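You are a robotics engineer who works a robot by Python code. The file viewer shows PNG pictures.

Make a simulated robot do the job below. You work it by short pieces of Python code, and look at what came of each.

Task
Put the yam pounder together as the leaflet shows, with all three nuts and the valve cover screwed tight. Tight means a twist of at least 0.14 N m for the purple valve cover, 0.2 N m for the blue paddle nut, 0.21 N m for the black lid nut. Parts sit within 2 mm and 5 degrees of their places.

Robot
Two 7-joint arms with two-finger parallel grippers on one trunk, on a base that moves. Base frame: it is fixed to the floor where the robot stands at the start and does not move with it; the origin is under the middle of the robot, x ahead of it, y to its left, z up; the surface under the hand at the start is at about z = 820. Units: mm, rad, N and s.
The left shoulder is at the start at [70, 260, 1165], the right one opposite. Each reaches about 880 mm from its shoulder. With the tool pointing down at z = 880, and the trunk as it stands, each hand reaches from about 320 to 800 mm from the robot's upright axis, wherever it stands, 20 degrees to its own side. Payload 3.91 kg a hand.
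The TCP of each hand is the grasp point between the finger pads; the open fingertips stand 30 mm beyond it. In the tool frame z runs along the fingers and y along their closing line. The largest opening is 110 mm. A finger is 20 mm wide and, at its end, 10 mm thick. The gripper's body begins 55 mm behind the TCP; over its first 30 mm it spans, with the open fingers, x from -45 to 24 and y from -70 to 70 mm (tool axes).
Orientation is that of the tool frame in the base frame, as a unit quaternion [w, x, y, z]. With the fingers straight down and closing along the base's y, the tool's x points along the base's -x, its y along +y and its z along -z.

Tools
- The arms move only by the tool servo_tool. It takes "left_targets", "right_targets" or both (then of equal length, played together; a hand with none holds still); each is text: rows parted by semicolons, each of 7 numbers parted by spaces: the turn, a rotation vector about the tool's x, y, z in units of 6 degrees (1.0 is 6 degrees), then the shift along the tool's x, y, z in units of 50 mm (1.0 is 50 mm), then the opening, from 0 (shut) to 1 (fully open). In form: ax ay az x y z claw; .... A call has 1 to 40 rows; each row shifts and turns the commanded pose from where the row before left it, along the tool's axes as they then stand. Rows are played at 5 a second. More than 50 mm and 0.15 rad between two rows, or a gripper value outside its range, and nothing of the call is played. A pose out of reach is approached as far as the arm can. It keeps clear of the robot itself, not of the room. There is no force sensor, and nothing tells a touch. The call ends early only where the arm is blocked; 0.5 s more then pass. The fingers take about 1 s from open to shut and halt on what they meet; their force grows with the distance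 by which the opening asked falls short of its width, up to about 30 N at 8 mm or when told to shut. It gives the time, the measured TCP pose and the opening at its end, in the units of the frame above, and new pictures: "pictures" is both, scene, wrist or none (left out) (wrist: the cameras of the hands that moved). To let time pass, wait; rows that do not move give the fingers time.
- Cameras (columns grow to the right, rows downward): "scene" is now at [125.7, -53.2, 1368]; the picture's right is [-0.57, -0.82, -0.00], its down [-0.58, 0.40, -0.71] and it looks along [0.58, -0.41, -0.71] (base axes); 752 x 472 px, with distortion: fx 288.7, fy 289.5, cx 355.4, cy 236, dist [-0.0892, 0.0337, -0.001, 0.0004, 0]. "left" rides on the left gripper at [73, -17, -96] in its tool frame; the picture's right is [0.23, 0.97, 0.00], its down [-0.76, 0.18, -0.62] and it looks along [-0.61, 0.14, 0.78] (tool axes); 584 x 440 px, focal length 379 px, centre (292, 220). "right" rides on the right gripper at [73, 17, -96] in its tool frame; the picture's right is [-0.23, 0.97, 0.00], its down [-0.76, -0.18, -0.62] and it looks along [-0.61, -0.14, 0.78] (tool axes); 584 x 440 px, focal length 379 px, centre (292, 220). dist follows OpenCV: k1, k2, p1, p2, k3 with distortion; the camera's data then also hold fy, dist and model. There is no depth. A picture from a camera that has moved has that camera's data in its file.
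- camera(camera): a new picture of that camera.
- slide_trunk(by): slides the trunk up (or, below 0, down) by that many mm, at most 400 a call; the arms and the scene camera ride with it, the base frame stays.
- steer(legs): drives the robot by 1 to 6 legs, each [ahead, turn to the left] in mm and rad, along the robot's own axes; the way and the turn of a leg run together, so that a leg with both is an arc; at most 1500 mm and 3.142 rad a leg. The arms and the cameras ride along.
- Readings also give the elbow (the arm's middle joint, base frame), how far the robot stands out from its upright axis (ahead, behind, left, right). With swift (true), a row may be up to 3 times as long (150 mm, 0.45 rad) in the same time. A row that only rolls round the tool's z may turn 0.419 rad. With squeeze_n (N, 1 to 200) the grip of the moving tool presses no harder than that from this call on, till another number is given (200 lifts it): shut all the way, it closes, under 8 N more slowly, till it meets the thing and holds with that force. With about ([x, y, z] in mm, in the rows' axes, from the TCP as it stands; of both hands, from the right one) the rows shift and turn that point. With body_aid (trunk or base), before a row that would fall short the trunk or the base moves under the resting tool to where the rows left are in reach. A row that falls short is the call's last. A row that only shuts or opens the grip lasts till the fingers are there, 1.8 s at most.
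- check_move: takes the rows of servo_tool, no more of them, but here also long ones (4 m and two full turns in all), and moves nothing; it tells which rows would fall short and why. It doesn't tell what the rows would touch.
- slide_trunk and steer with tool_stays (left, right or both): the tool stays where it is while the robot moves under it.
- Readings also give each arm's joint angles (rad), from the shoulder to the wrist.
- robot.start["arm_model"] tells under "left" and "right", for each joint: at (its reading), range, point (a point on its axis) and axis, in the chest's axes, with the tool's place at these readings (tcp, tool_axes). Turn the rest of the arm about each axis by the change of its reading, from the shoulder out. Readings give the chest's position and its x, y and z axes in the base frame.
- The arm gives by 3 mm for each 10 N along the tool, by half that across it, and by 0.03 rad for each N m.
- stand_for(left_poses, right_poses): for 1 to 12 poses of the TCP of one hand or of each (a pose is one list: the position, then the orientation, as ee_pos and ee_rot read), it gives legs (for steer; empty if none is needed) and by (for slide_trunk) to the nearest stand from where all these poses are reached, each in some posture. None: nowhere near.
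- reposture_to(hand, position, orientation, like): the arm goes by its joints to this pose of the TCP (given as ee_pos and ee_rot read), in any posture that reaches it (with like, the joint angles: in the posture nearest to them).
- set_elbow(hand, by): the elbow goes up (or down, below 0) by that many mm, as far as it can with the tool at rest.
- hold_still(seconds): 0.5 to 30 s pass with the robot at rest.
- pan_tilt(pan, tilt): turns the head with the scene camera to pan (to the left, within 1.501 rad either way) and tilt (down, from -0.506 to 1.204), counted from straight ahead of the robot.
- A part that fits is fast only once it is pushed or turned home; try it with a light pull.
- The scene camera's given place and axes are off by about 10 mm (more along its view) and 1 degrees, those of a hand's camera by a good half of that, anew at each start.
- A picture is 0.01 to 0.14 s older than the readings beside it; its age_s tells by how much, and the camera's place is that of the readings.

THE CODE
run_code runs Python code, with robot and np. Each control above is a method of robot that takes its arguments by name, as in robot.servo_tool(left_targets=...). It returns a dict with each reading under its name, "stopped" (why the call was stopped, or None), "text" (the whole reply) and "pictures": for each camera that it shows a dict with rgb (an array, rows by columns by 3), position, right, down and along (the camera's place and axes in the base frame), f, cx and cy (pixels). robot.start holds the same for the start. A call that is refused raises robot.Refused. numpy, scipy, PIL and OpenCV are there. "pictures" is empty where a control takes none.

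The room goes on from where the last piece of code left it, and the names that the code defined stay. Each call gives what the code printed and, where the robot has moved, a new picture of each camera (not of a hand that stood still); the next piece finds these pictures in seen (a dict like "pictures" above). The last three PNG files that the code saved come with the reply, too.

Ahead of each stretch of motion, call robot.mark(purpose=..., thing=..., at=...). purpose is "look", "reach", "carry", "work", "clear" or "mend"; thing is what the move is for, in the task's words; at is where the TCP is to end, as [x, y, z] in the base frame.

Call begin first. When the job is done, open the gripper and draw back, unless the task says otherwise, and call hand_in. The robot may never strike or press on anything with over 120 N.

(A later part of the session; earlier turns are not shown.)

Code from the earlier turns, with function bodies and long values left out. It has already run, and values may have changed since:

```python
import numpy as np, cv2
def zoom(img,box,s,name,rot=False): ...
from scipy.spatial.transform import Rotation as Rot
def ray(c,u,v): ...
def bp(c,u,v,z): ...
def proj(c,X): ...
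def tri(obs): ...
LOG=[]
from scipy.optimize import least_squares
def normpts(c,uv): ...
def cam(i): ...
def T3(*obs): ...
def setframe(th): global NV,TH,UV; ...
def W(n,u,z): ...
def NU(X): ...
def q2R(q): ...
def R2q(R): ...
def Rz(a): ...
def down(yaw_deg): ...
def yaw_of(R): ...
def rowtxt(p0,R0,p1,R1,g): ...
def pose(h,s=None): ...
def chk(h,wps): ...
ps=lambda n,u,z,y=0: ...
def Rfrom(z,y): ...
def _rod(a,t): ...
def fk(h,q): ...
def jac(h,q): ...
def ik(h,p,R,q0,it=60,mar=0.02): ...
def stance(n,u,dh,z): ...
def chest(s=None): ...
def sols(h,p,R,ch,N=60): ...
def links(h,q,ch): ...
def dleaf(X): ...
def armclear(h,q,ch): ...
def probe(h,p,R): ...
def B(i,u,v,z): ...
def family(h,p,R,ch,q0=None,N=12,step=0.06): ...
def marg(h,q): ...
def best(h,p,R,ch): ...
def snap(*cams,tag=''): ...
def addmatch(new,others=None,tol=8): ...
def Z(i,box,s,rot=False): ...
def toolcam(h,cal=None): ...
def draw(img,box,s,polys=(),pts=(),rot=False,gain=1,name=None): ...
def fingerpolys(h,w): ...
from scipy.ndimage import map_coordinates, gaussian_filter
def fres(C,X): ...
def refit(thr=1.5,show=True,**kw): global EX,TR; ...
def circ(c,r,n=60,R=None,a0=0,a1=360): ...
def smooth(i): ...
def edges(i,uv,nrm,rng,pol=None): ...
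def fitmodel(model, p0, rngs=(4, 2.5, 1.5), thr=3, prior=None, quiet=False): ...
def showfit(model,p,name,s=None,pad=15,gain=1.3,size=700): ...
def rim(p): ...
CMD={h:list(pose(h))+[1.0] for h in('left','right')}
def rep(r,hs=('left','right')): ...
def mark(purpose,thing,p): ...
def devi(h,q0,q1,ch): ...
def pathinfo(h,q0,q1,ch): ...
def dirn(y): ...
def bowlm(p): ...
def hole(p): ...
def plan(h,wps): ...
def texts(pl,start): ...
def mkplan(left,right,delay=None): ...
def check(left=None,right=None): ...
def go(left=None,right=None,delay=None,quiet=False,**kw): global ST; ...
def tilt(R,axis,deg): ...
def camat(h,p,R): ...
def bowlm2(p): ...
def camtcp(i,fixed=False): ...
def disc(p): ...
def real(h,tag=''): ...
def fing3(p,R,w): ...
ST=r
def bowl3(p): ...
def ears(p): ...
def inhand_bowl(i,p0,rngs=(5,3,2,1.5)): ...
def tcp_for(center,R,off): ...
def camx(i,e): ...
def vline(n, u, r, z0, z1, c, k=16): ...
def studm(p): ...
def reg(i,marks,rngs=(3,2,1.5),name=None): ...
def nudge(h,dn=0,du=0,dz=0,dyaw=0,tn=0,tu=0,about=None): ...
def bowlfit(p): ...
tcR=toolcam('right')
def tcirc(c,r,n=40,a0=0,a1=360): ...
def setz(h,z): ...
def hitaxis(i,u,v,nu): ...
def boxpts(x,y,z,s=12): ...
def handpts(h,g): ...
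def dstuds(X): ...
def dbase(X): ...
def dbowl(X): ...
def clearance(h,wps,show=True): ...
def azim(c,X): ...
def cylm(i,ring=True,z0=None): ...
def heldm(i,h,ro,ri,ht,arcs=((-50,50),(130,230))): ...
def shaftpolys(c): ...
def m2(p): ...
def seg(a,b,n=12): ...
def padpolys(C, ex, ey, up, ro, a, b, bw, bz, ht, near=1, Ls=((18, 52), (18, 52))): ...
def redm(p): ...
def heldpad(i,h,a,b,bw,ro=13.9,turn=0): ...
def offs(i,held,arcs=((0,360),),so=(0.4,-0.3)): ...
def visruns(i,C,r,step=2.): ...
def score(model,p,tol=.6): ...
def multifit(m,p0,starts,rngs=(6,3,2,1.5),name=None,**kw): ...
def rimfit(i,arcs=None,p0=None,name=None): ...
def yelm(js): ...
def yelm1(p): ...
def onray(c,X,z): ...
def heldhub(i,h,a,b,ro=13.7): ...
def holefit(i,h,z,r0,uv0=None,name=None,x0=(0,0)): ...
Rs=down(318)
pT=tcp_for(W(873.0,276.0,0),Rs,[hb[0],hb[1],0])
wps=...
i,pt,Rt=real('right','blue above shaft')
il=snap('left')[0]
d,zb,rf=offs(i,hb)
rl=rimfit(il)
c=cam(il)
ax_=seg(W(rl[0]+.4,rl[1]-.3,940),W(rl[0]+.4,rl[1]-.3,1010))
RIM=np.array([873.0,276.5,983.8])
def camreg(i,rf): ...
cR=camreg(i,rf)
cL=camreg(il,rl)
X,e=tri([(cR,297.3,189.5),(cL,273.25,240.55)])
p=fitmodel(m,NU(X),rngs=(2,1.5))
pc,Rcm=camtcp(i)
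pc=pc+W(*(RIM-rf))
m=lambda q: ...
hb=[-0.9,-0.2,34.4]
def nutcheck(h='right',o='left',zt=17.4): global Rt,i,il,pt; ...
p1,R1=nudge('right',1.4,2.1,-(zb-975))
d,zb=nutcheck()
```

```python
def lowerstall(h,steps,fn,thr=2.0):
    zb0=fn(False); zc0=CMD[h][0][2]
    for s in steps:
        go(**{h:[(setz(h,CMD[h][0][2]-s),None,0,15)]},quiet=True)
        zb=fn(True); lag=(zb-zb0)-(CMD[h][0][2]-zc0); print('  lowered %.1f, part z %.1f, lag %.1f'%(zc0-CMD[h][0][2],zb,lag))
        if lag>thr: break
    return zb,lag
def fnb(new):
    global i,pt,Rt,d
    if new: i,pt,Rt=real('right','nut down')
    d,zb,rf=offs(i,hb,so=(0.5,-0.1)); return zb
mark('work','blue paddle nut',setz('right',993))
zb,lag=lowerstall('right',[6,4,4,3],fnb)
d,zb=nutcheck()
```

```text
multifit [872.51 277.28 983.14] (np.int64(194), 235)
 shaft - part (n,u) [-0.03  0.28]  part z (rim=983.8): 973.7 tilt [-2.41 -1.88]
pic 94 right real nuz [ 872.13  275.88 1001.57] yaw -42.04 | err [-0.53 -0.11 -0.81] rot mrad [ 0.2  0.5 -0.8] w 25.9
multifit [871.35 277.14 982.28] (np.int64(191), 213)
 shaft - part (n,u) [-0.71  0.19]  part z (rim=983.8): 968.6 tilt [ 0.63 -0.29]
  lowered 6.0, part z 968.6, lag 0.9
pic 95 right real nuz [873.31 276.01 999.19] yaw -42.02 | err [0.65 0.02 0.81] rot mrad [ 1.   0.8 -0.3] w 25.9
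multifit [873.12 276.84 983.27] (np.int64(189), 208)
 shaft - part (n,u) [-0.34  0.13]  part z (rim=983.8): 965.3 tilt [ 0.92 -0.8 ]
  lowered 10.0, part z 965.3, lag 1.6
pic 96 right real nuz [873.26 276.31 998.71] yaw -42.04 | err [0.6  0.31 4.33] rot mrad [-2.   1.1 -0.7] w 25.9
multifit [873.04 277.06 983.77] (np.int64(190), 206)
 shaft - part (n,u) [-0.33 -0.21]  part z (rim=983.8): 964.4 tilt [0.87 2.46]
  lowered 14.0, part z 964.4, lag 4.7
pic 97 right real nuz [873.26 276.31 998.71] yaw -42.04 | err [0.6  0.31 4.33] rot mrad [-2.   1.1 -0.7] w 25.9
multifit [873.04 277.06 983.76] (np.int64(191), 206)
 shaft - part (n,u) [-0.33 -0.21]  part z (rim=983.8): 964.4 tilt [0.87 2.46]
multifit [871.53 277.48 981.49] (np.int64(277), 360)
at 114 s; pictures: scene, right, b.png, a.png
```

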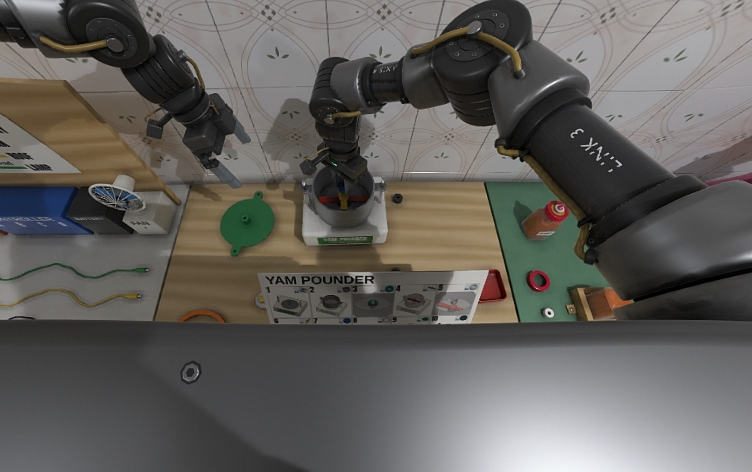

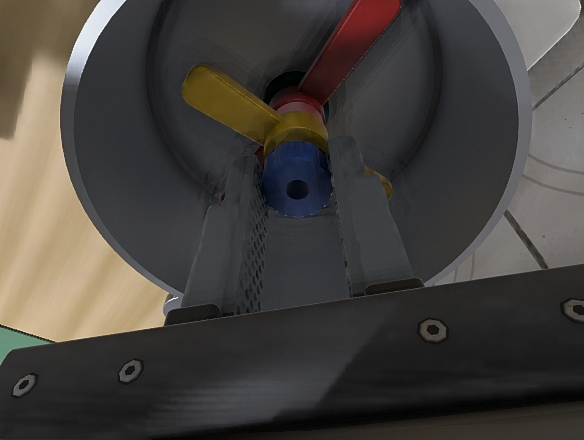

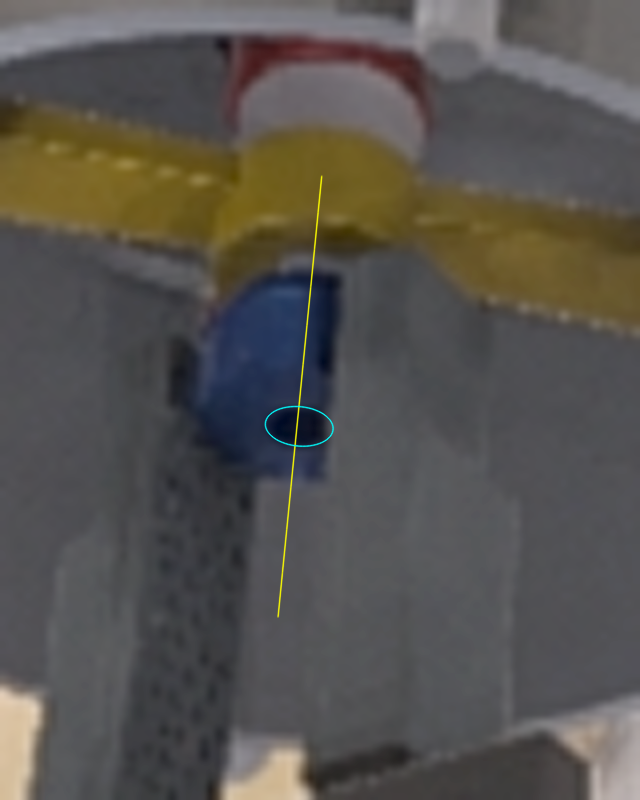

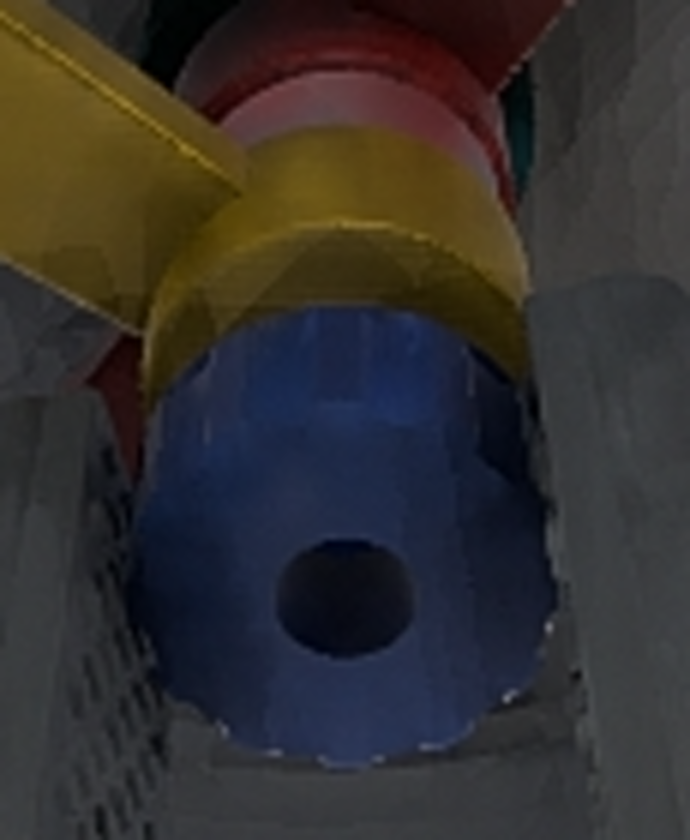

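```python
def turn(h,deg,dz,off,g=0,wmax=0.145):
    p,R,_=CMD[h]; piv=p+R@np.array([off[0],off[1],0]); n=int(np.ceil(abs(np.radians(deg))/wmax)); wps=[]
    for k in range(1,n+1):
        Q=Rz(np.radians(deg)*k/n); wps.append((piv+Q@(p-piv)+[0,0,dz*k/n],Q@R,g,240,0.15))
    return go(**{h:wps},quiet=True)
def twist(h,i):
    pc,Rcm=camtcp(i); a=Rot.from_matrix(Rcm@CMD[h][1].T).as_rotvec()[2]*1000; b=Rot.from_matrix(pose(h)[1]@CMD[h][1].T).as_rotvec()[2]*1000
    print('   twist lag mrad: camera %.1f reading %.1f  j7 %.3f  width %.1f'%(a,b,ST[h+'_joint angles'][6],ST[h+'_width'])); return (a+b)/2
mark('work','blue paddle nut',setz('right',993))
r=turn('right',-90,-0.5,hb)
d,zb=nutcheck(); twist('right',i)
```

```text
pic 99 right real nuz [873.28 275.54 997.58] yaw -132.07 | err [-0.67 -0.67  3.7 ] rot mrad [-1.5  2.3 -1.3] w 25.9
multifit [871.94 275.84 982.83] (np.int64(191), 204)
 shaft - part (n,u) [-0.19 -0.13]  part z (rim=983.8): 964.1 tilt [2.62 1.49]
multifit [871.53 277.42 981.25] (np.int64(273), 360)
   twist lag mrad: camera -1.7 reading 0.2  j7 -1.269  width 25.9
at 117 s; pictures: scene, right, b.png, a.png
```

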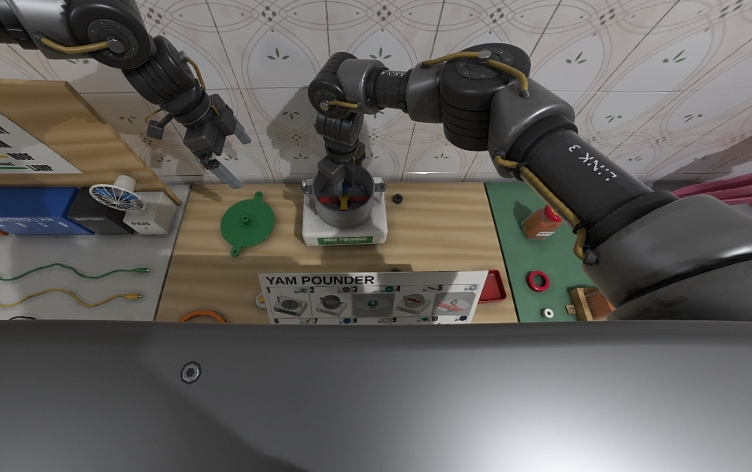

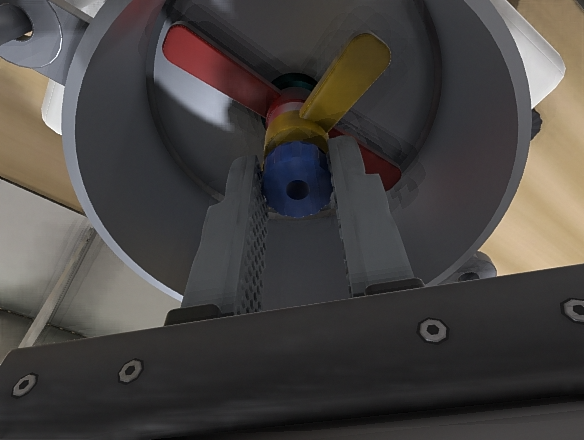

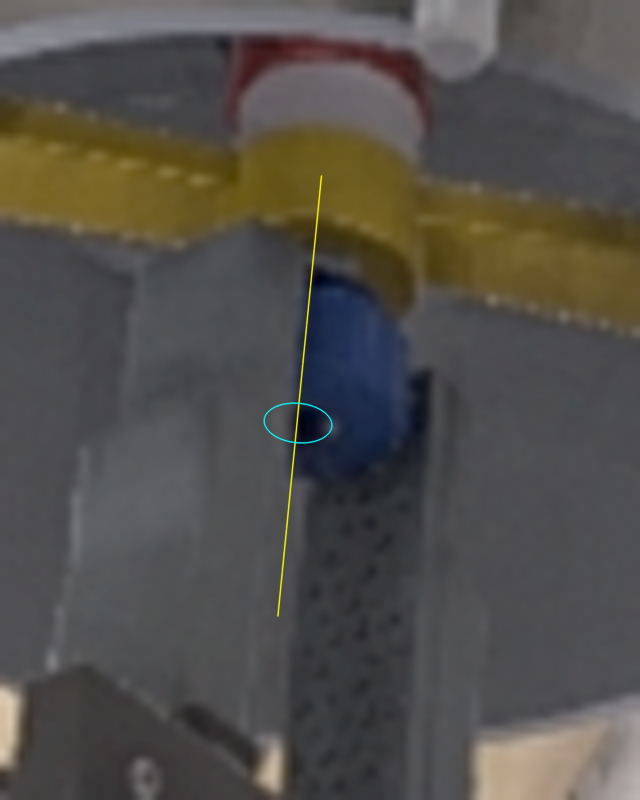

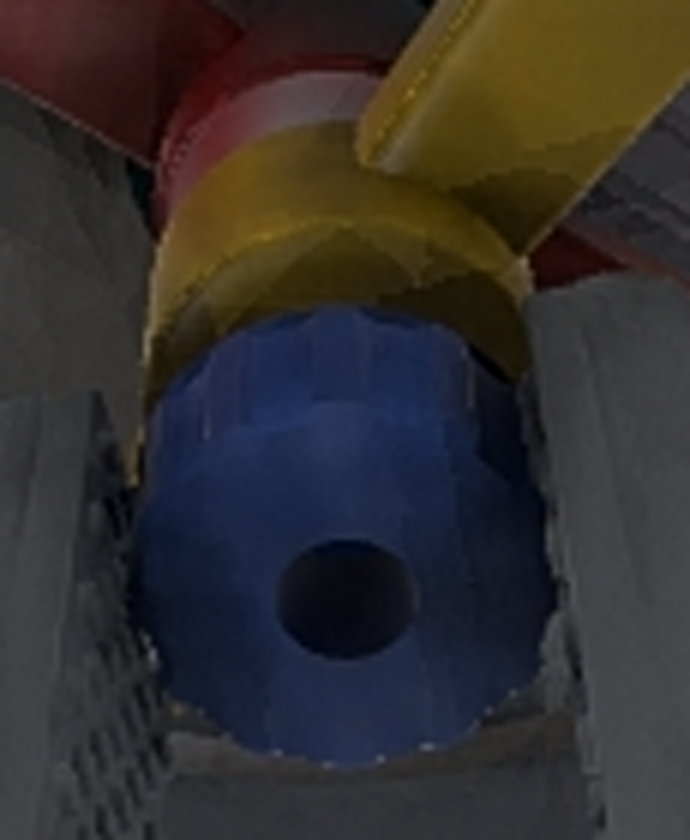

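```python
r=turn('right',-110,-0.5,hb)
i,pt,Rt=real('right','nut'); d,zb,rf=offs(i,hb,so=(0.5,-0.1)); t=twist('right',i)
if abs(t)<6:
    r=turn('right',-105,-0.5,hb)
    d,zb=nutcheck(); twist('right',i)
print([l for l in r['text'].split('\n') if 'allow' in l])
```

```text
pic 101 right real nuz [873.76 276.36 998.11] yaw 118.19 | err [ 0.32 -1.28  4.73] rot mrad [-3.3 -0.6  3.3] w 25.9
multifit [872.88 275.42 984.13] (np.int64(178), 204)
 shaft - part (n,u) [-0.3  -0.11]  part z (rim=983.8): 963.6 tilt [-0.98  3.53]
   twist lag mrad: camera 3.3 reading 3.2  j7 0.581  width 25.9
pic 102 right real nuz [873.41 277.28 996.54] yaw 13.06 | err [1.13 0.52 3.67] rot mrad [-1.2 -4.   1.1] w 25.9
multifit [873.57 277.3  982.64] (np.int64(187), 201)
 shaft - part (n,u) [-0.31 -0.15]  part z (rim=983.8): 963.3 tilt [-3.95  1.7 ]
multifit [871.68 277.57 981.65] (np.int64(271), 360)
   twist lag mrad: camera 0.9 reading 2.0  j7 2.398  width 25.9
["right joints allow a turn about the tool's z of: [0.698, -5.934]"]
at 123 s; pictures: scene, right, b.png, a.png
```

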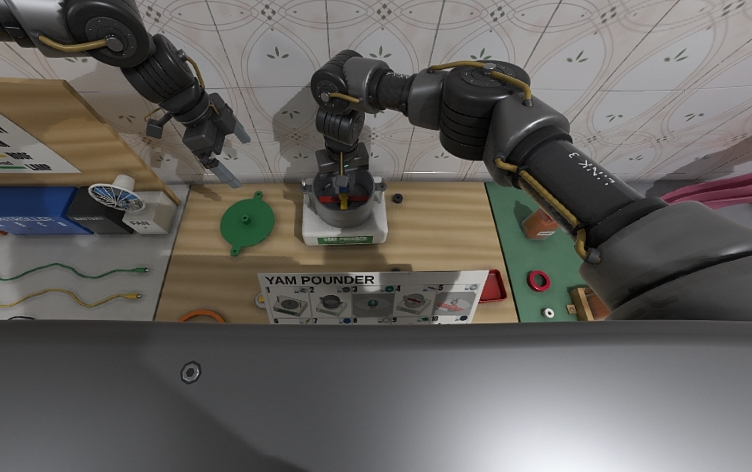

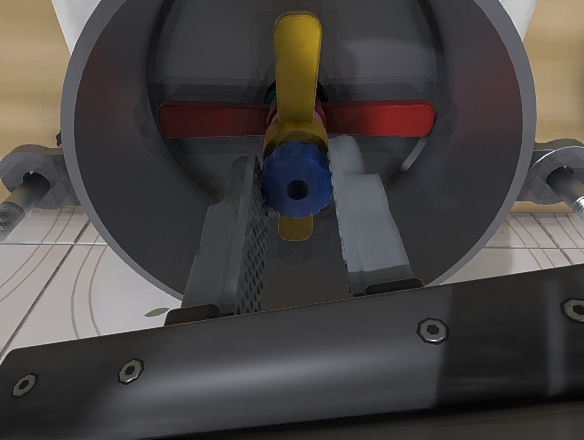

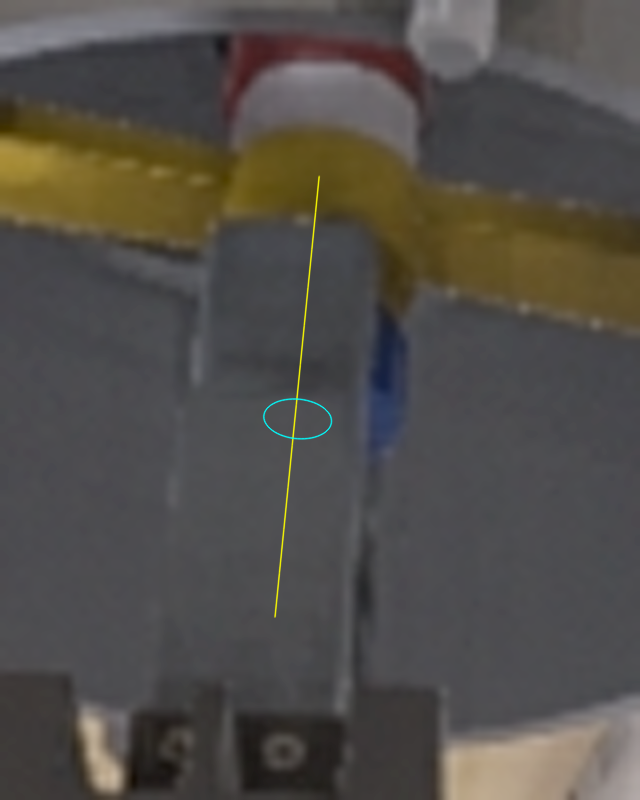

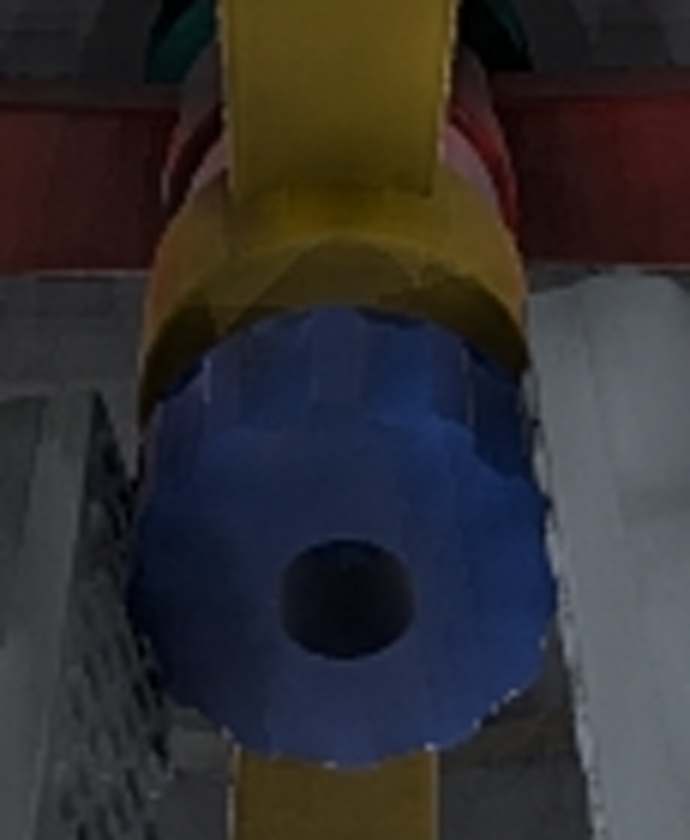

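```python
rep(ST,['right']); print('arm clear of leaflet',armclear('right',np.array(ST['right_joint angles']),chest())-48)
def roll(h,deg,g=None,w=0.41):
    p,R,g0=CMD[h]; n=int(np.ceil(abs(np.radians(deg))/w))
    return [(p,R@Rot.from_rotvec([0,0,-np.radians(deg)*k/n]).as_matrix(),g0 if g is None else g,240,0.42) for k in range(1,n+1)]
NUT=[]
mark('work','blue paddle nut',setz('right',997))
pc_=CMD['right'][0]+CMD['right'][1]@[hb[0],hb[1],0]; pc_[2]+=3.4
r=go(right=[(setz('right',pc_[2]),None,0),(None,None,0.36),(pc_,None,0.36)],quiet=True)
r=go(right=roll('right',300))
i,pt,Rt=real('right','rewound'); hb=[0,0,34.4]
d,zb,rf=offs(i,hb,so=(0.5,-0.1))
zoom(LOG[i]['rgb'],(240,90,355,230),6,'a.png')
```

```text
right nuz [872.7  277.18 996.7 ] yaw 13.12 w 25.9 | err nuz [0.42 0.43 3.82] rot(mrad) [ 0.8 -4.4  2. ] | q [ 1.35 -0.18 -1.72  0.89 -1.35 -0.1   2.4 ] elb [ 745.  463. 1316.]
clock 123.1 chest z 1402.3 stopped None
arm clear of leaflet 207.00898262326177
right nuz [873.12 275.43 997.1 ] yaw -46.84 w 39.8 | err nuz [-0.07 -1.31  0.82] rot(mrad) [-2.9  3.4  2.7] | q [ 1.56 -0.24 -2.25  1.08 -0.95  0.28 -2.49] elb [ 752.  447. 1381.]
clock 126.9 chest z 1405.2 stopped None
pic 104 right real nuz [874.24 275.38 997.56] yaw -46.87 | err [ 1.05 -1.37  1.28] rot mrad [-2.   4.2  2.3] w 39.8
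multifit [874.09 276.67 983.64] (np.int64(174), 206)
 shaft - part (n,u) [-0.09  1.14]  part z (rim=983.8): 963.4 tilt [4.38 1.72]
at 127 s; pictures: scene, right, a.png
```

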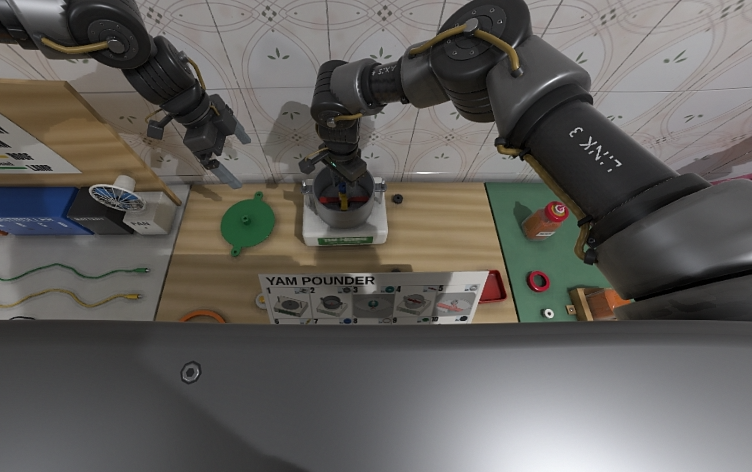

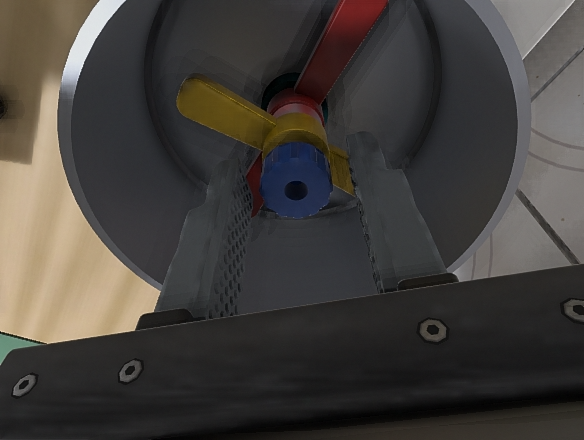

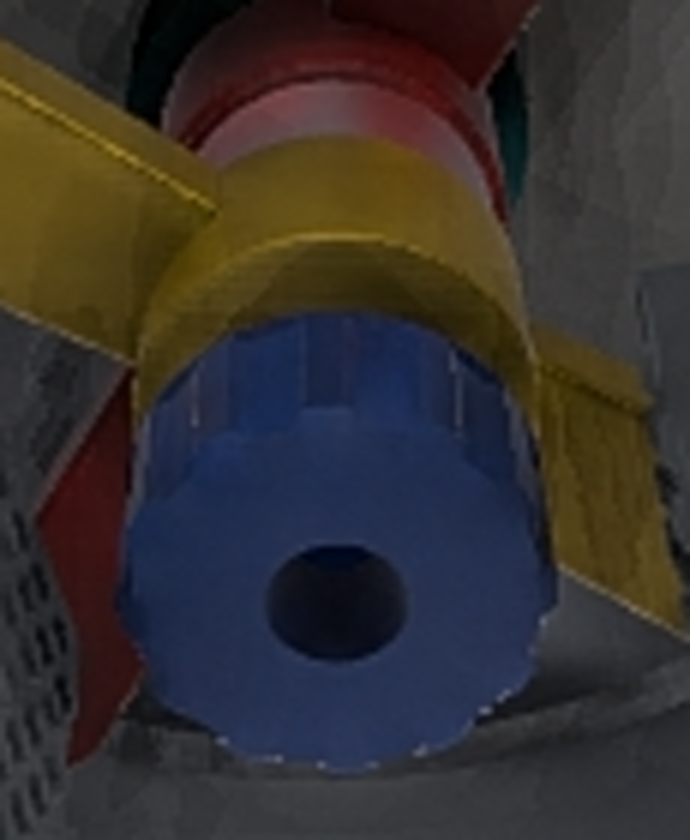

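```python
def ribphase(i,h,C,r0=13.2,pol=None,a0=125,a1=250,k=12):
    c=toolcam(h); a=np.radians(np.arange(a0,a1,1.5)); rr=np.arange(r0-2,r0+2,.1)
    P=np.array(C)+rr[None,:,None]*np.stack([np.cos(a),np.sin(a),0*a],-1)[:,None,:]
    uv=proj(c,P.reshape(-1,3)); im=smooth(i)
    v=np.stack([map_coordinates(im[...,j],[uv[:,1],uv[:,0]],order=1) for j in range(3)],-1).reshape(len(a),len(rr),3)
    g=np.gradient(v,axis=1); g=np.linalg.norm(g,axis=-1) if pol is None else g@np.array(pol,float)
    re=rr[g.argmax(1)]
    A=np.c_[np.ones_like(a),np.cos(a),np.sin(a),np.cos(k*a),np.sin(k*a)]
    s=least_squares(lambda x:A@x-re,[r0,0,0,0,0],loss='cauchy',f_scale=.25).x
    return round(np.degrees(np.arctan2(s[4],s[3]))/k,1),round(np.hypot(s[3],s[4]),2)
def bluestate(tag):
    global i,pt,Rt,d,zb
    i,pt,Rt=real('right',tag); d,zb,rf=offs(i,[0,0,0],so=(0.5,-0.1)); c=camreg(i,rf)
    hp=holefit(i,'right',17.4,4.29); uv=proj(tcR,np.array([hp[0],hp[1],17.4]))[0]
    o,dd=ray(c,*uv); P=W(873.5,276.4,0); t=((P-o)[:2]@dd[:2])/(dd[:2]@dd[:2]); ztop=(o+t*dd)[2]
    print('   TCP z %.1f  nut top z %.1f'%(zb,ztop),'ribs',ribphase(i,'right',[hp[0],hp[1],17.4],pol=[1,0,-1])); return twist('right',i)
print(ribphase(102,'right',[-.96,-.24,17.4],pol=[1,0,-1]),ribphase(99,'right',[-.96,-.24,17.4],pol=[1,0,-1]),ribphase(97,'right',[-.96,-.24,17.4],pol=[1,0,-1]))
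p1,_=nudge('right',0,0.8,0)
r=go(right=[(p1,None,0.33),(None,None,0)],squeeze_n=16,quiet=True)
bluestate('regrip')
r=go(right=[(setz('right',CMD['right'][0][2]-2),None,0)],quiet=True)
r=go(right=roll('right',-300,w=0.3),quiet=True)
bluestate('turned'); zoom(LOG[i]['rgb'],(240,90,355,230),6,'a.png')
```

```text
(np.float64(9.6), np.float64(0.32)) (np.float64(10.1), np.float64(0.31)) (np.float64(11.3), np.float64(0.4))
pic 105 right real nuz [872.87 275.94 997.69] yaw -46.81 | err [-0.32 -1.61  1.41] rot mrad [-0.6  1.5  3.4] w 26.5
multifit [872.01 276.23 983.26] (np.int64(188), 204)
 shaft - part (n,u) [-0.16  0.18]  part z (rim=983.8): 998.4 tilt [0.99 0.01]
multifit [-0.02 -0.17  4.25] (np.int64(37), 40)
   TCP z 998.4  nut top z 981.0 ribs (np.float64(10.0), np.float64(0.37))
   twist lag mrad: camera 3.6 reading 2.7  j7 -2.496  width 26.5
pic 106 right real nuz [872.43 275.45 997.06] yaw 12.56 | err [-0.77 -2.1   2.78] rot mrad [-2.5 -6.7 -7.6] w 26.5
multifit [871.53 275.35 983.62] (np.int64(184), 202)
 shaft - part (n,u) [-0.16 -0.04]  part z (rim=983.8): 997.3 tilt [-7.09  2.16]
multifit [-0.02 -0.16  4.26] (np.int64(33), 40)
   TCP z 997.3  nut top z 980.0 ribs (np.float64(8.8), np.float64(0.34))
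   twist lag mrad: camera -7.5 reading -8.0  j7 2.405  width 26.5
at 133 s; pictures: scene, right, a.png
```

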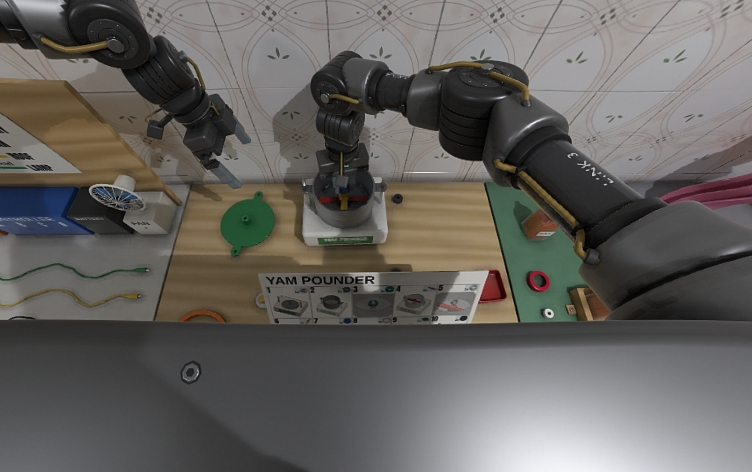

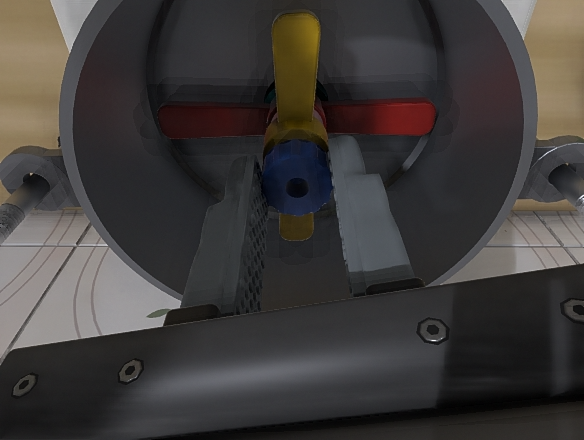

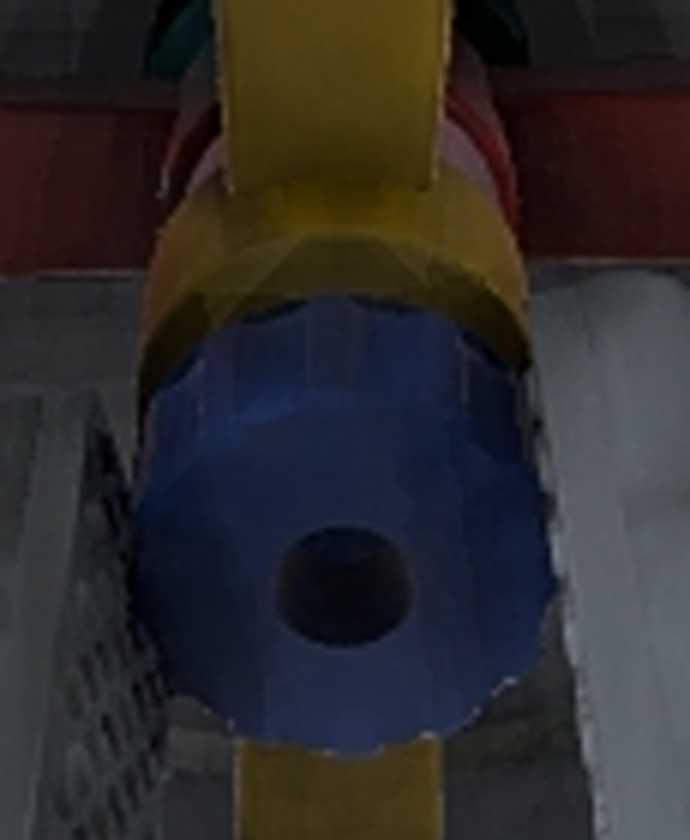

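```python
def bluestate(tag):
    global i,pt,Rt,d,zb
    i,pt,Rt=real('right',tag); d,zb,rf=offs(i,[0,0,0],so=(0.5,-0.1)); c=camreg(i,rf)
    hp=holefit(i,'right',17.4,4.29); uv=proj(tcR,np.array([hp[0],hp[1],17.4]))[0]
    o,dd=ray(c,*uv); P=W(873.5,276.4,0); t=((P-o)[:2]@dd[:2])/(dd[:2]@dd[:2]); ztop=(o+t*dd)[2]
    X=bp(toolcam('right'),*uv,zb-ztop); ph=ribphase(i,'right',X,pol=[1,0,-1])
    print('   TCP z %.1f  nut top z %.1f'%(zb,ztop),'ribs',ph); return ztop,ph[0],twist('right',i)
def rewind(h,deg,dz,gopen,dn=0,du=0):
    p,R,g=CMD[h]; p1=p+W(dn,du,dz); R1=Rz(np.radians(8))@R; w=[(None,None,gopen),(p1,R1,gopen)]
    n=int(np.ceil(np.radians(deg-8)/0.41))
    w+=[(p1,Rz(np.radians(8+(deg-8)*k/n))@R,gopen,240,0.42) for k in range(1,n+1)]
    w+=[(None,None,gopen),(None,None,0)]
    return w,p1,Rz(np.radians(deg))@R
def rollfrom(p,R,deg,g=0,w=0.3,ease=True):
    # rows of a clockwise turn that slows toward its end
    tot=abs(np.radians(deg)); steps=[]; tail=[0.16,0.08] if ease and tot>0.5 else []
    n=int(np.ceil((tot-sum(tail))/w)); steps=[(tot-sum(tail))/n]*n+tail; a=np.cumsum(steps)*np.sign(deg)
    return [(p,Rz(x)@R,g,240,0.42) for x in a]
ztop,ph=980.0,8.8
for k in range(3):
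    w,p1,R1=rewind('right',300,0 if k==0 else -1.04,0.35)
    mark('work','blue paddle nut',p1)
    r=go(right=w+rollfrom(p1,R1,-300),quiet=True)
    z2,ph2,t=bluestate('cycle'); print('CYCLE',k,'sank %.2f'%(ztop-z2),'slip %.1f'%(ph2-ph)); 
    stop=(ztop-z2<0.5) or abs(ph2-ph)>3 or t>7
    ztop,ph=z2,ph2
    if stop: break
il=snap('left')[0]
zoom(LOG[i]['rgb'],(240,90,355,230),6,'a.png'); zoom(LOG[il]['rgb'],(190,140,370,290),6,'b.png')
```

```text
pic 107 right real nuz [873.9  276.18 995.62] yaw 12.76 | err [ 0.7  -1.36  1.34] rot mrad [ 0.4 -0.3 -4.2] w 26.0
multifit [872.82 276.04 983.97] (np.int64(184), 199)
 shaft - part (n,u) [-0.44 -0.05]  part z (rim=983.8): 995.6 tilt [-0.98 -0.87]
multifit [-0.01 -0.21  4.27] (np.int64(32), 40)
   TCP z 995.6  nut top z 978.9 ribs (np.float64(5.6), np.float64(0.35))
   twist lag mrad: camera -4.2 reading -4.0  j7 2.421  width 26.0
CYCLE 0 sank 1.15 slip -3.2
at 142 s; pictures: scene, a.png, b.png
```

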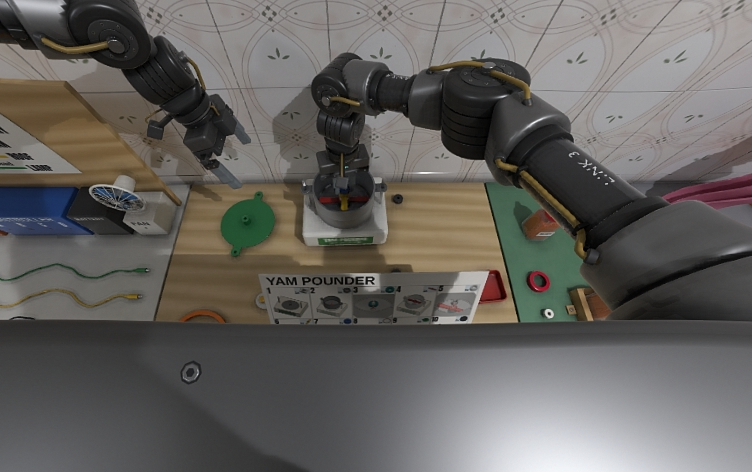

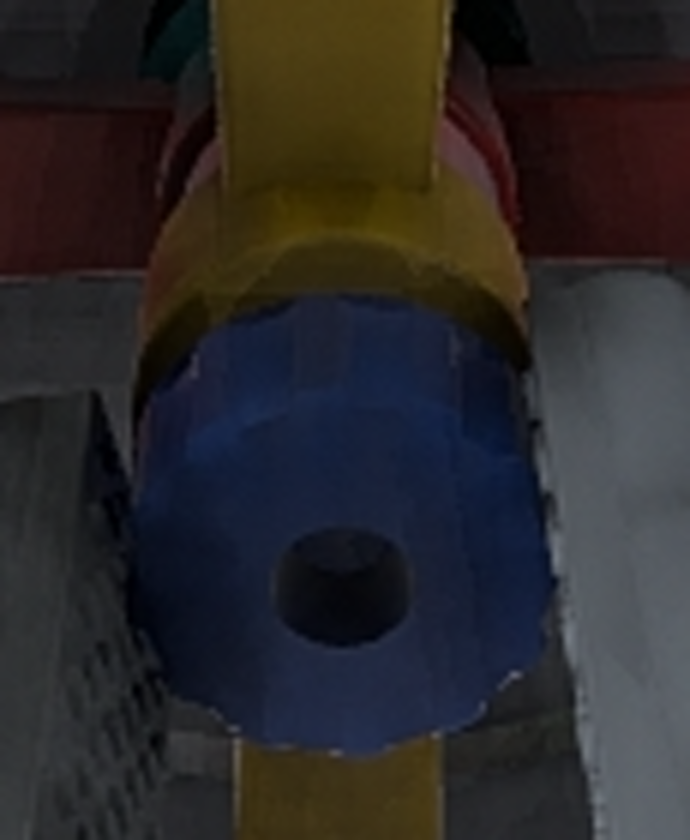

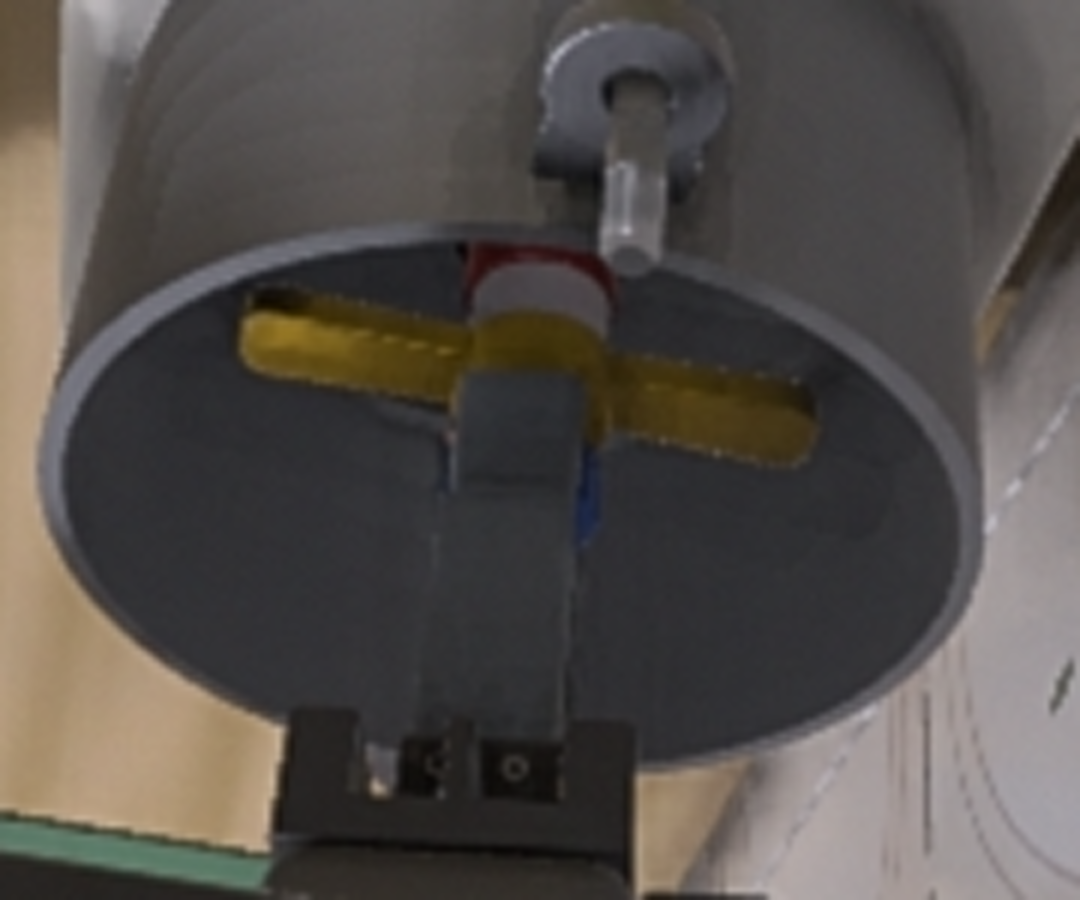

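```python
for k in range(4):
    w,p1,R1=rewind('right',300,-1.04,0.35)
    mark('work','blue paddle nut',p1)
    r=go(right=w+rollfrom(p1,R1,-300),quiet=True)
    z2,ph2,t=bluestate('cycle'); sl=(ph2-ph+15)%30-15; print('CYCLE',k,'sank %.2f'%(ztop-z2),'slip %.1f'%sl); 
    stop=(ztop-z2<0.55) or abs(sl)>6 or t>4
    ztop,ph=z2,ph2
    if stop: break
il=snap('left')[0]
zoom(LOG[i]['rgb'],(240,90,355,230),6,'a.png'); zoom(LOG[il]['rgb'],(190,140,370,290),6,'b.png')
```

```text
pic 109 right real nuz [873.18 275.92 994.15] yaw 12.85 | err [-0.02 -1.63  0.91] rot mrad [-4.2 -2.7 -2.6] w 25.5
multifit [872.92 275.8  983.9 ] (np.int64(184), 195)
 shaft - part (n,u) [ 0.1  -0.03]  part z (rim=983.8): 994.1 tilt [-3.18  4.09]
multifit [-1.24 -0.36  4.06] (np.int64(30), 40)
   TCP z 994.1  nut top z 978.3 ribs (np.float64(1.7), np.float64(0.39))
   twist lag mrad: camera -3.3 reading 0.0  j7 2.398  width 25.5
CYCLE 0 sank 0.54 slip -3.9
at 151 s; pictures: scene, a.png, b.png
```

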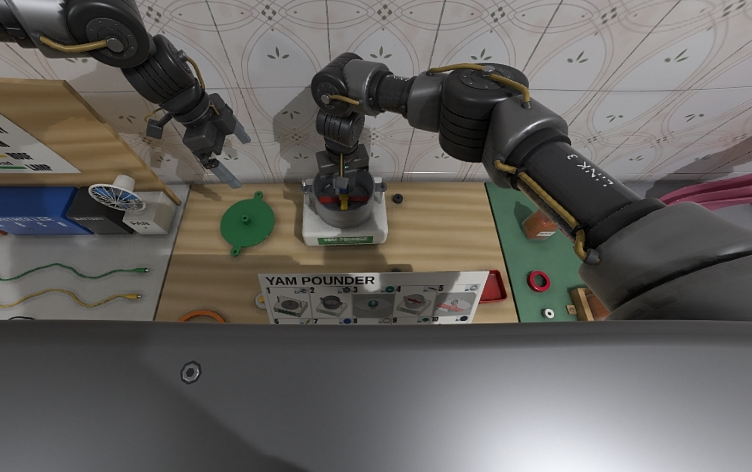

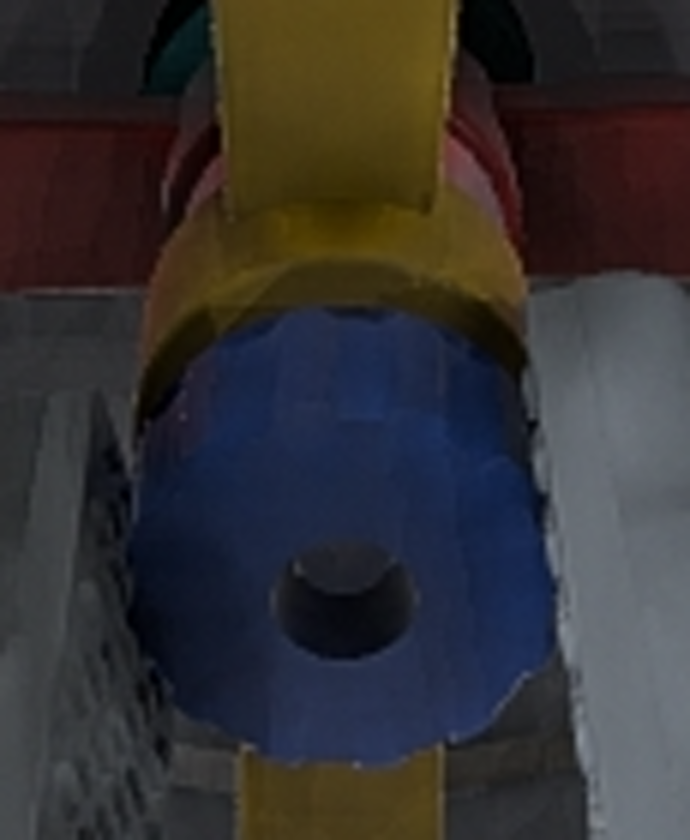

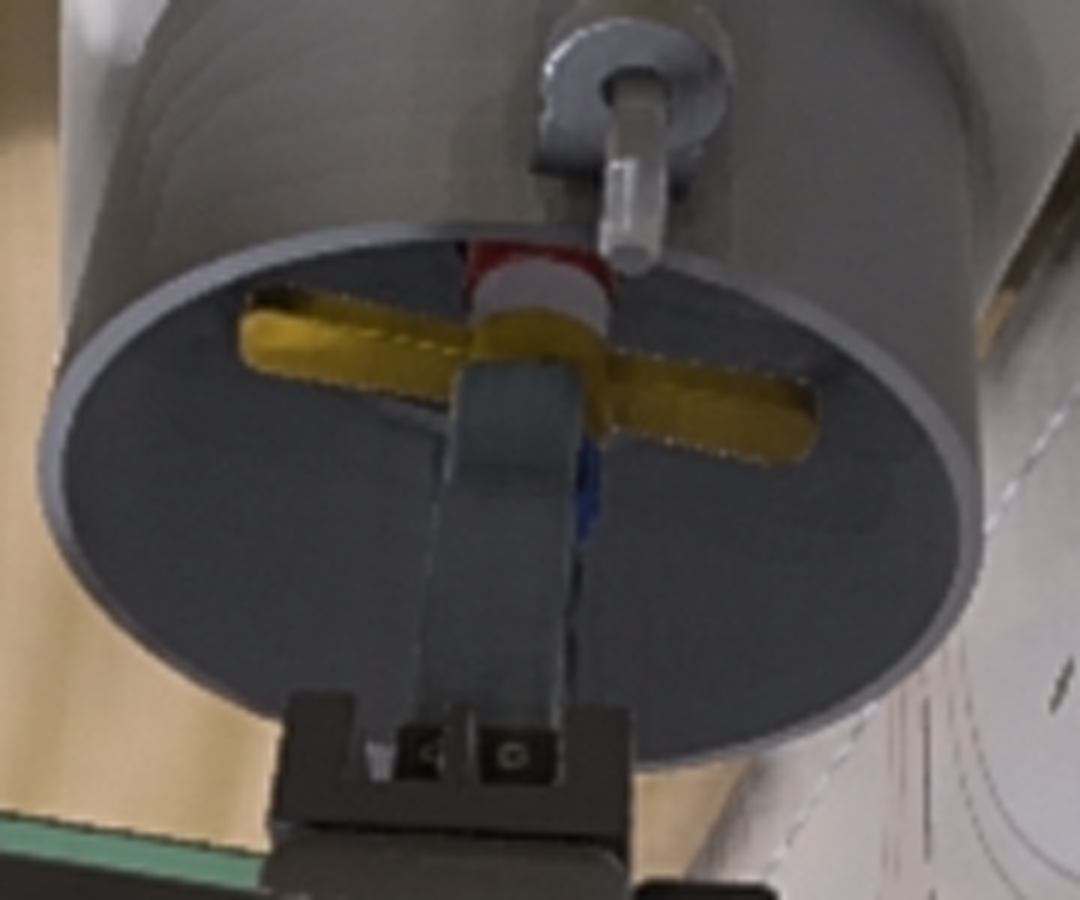

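```python
def holefit2(i,h,z,r0,arc=(85,275)):
    c=toolcam(h); m=lambda p:[(i,c,tcirc([p[0],p[1],z],r0,30,*arc),[1/3]*3)]
    return multifit(m,[0,0],[np.array([a,b]) for a in(-2,-1,0,1) for b in(-.5,.3)],rngs=(4,2.5,1.5))
def bluemeas(i):
    d,zb,rf=offs(i,[0,0,0],so=(0.5,-0.1)); c=camreg(i,rf)
    hp=holefit2(i,'right',17.4,4.29); uv=proj(tcR,np.array([hp[0],hp[1],17.4]))[0]
    o,dd=ray(c,*uv); P=W(873.5,276.4,0); t=((P-o)[:2]@dd[:2])/(dd[:2]@dd[:2]); ztop=(o+t*dd)[2]
    X=bp(toolcam('right'),*uv,zb-ztop); ph=ribphase(i,'right',X,pol=[1,0,-1])
    print('   TCP z %.1f  nut top z %.1f'%(zb,ztop),'ribs',ph); return ztop,ph[0]
def bluestate(tag):
    global i,pt,Rt
    i,pt,Rt=real('right',tag); return (*bluemeas(i),twist('right',i))
for j in(106,107): bluemeas(j)
ztop,ph=bluemeas(109)
for k in range(3):
    w,p1,R1=rewind('right',300,-0.7,0.35)
    mark('work','blue paddle nut',p1)
    r=go(right=w+rollfrom(p1,R1,-300),quiet=True)
    z2,ph2,t=bluestate('cycle'); sl=(ph2-ph+15)%30-15; print('CYCLE',k,'sank %.2f'%(ztop-z2),'slip %.1f'%sl); 
    stop=(ztop-z2<0.5) or abs(sl)>6 or t>4
    ztop,ph=z2,ph2
    if stop: break
il=snap('left')[0]
zoom(LOG[i]['rgb'],(240,90,355,230),6,'a.png'); zoom(LOG[il]['rgb'],(190,140,370,290),6,'b.png')
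```

```text
multifit [871.53 275.35 983.62] (np.int64(184), 202)
 shaft - part (n,u) [-0.16 -0.04]  part z (rim=983.8): 997.3 tilt [-7.09  2.16]
multifit [-0.02 -0.2 ] (np.int64(25), 30)
   TCP z 997.3  nut top z 980.0 ribs (np.float64(8.5), np.float64(0.34))
multifit [872.82 276.04 983.97] (np.int64(184), 199)
 shaft - part (n,u) [-0.44 -0.05]  part z (rim=983.8): 995.6 tilt [-0.98 -0.87]
multifit [-0.02 -0.26] (np.int64(23), 30)
   TCP z 995.6  nut top z 978.9 ribs (np.float64(5.5), np.float64(0.37))
multifit [872.92 275.8  983.9 ] (np.int64(184), 195)
 shaft - part (n,u) [ 0.1  -0.03]  part z (rim=983.8): 994.1 tilt [-3.18  4.09]
multifit [-0.99 -0.39] (np.int64(24), 30)
   TCP z 994.1  nut top z 978.0 ribs (np.float64(1.6), np.float64(0.4))
pic 111 right real nuz [873.81 275.92 993.75] yaw 13.00 | err [ 0.61 -1.62  1.21] rot mrad [ 1.3  2.1 -0.1] w 25.5
multifit [873.71 275.67 982.86] (np.int64(186), 195)
 shaft - part (n,u) [ 0.11 -0.14]  part z (rim=983.8): 994.5 tilt [ 2.11 -1.48]
multifit [ 0.06 -0.17] (np.int64(21), 30)
   TCP z 994.5  nut top z 977.0 ribs (np.float64(-2.0), np.float64(0.35))
   twist lag mrad: camera -0.1 reading 0.0  j7 2.410  width 25.5
CYCLE 0 sank 1.01 slip -3.6
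pic 112 right real nuz [874.05 275.69 993.72] yaw 12.71 | err [ 0.86 -1.86  1.88] rot mrad [-2.2 -4.7 -5.1] w 26.0
multifit [873.2  275.99 983.46] (np.int64(184), 194)
 shaft - part (n,u) [-0.54  0.19]  part z (rim=983.8): 994.2 tilt [-4.44  2.26]
multifit [ 0.4  -0.34] (np.int64(23), 30)
   TCP z 994.2  nut top z 977.0 ribs (np.float64(1.4), np.float64(0.43))
   twist lag mrad: camera -5.9 reading -2.0  j7 2.375  width 26.0
CYCLE 1 sank -0.08 slip 3.4
at 169 s; pictures: scene, a.png, b.png
```

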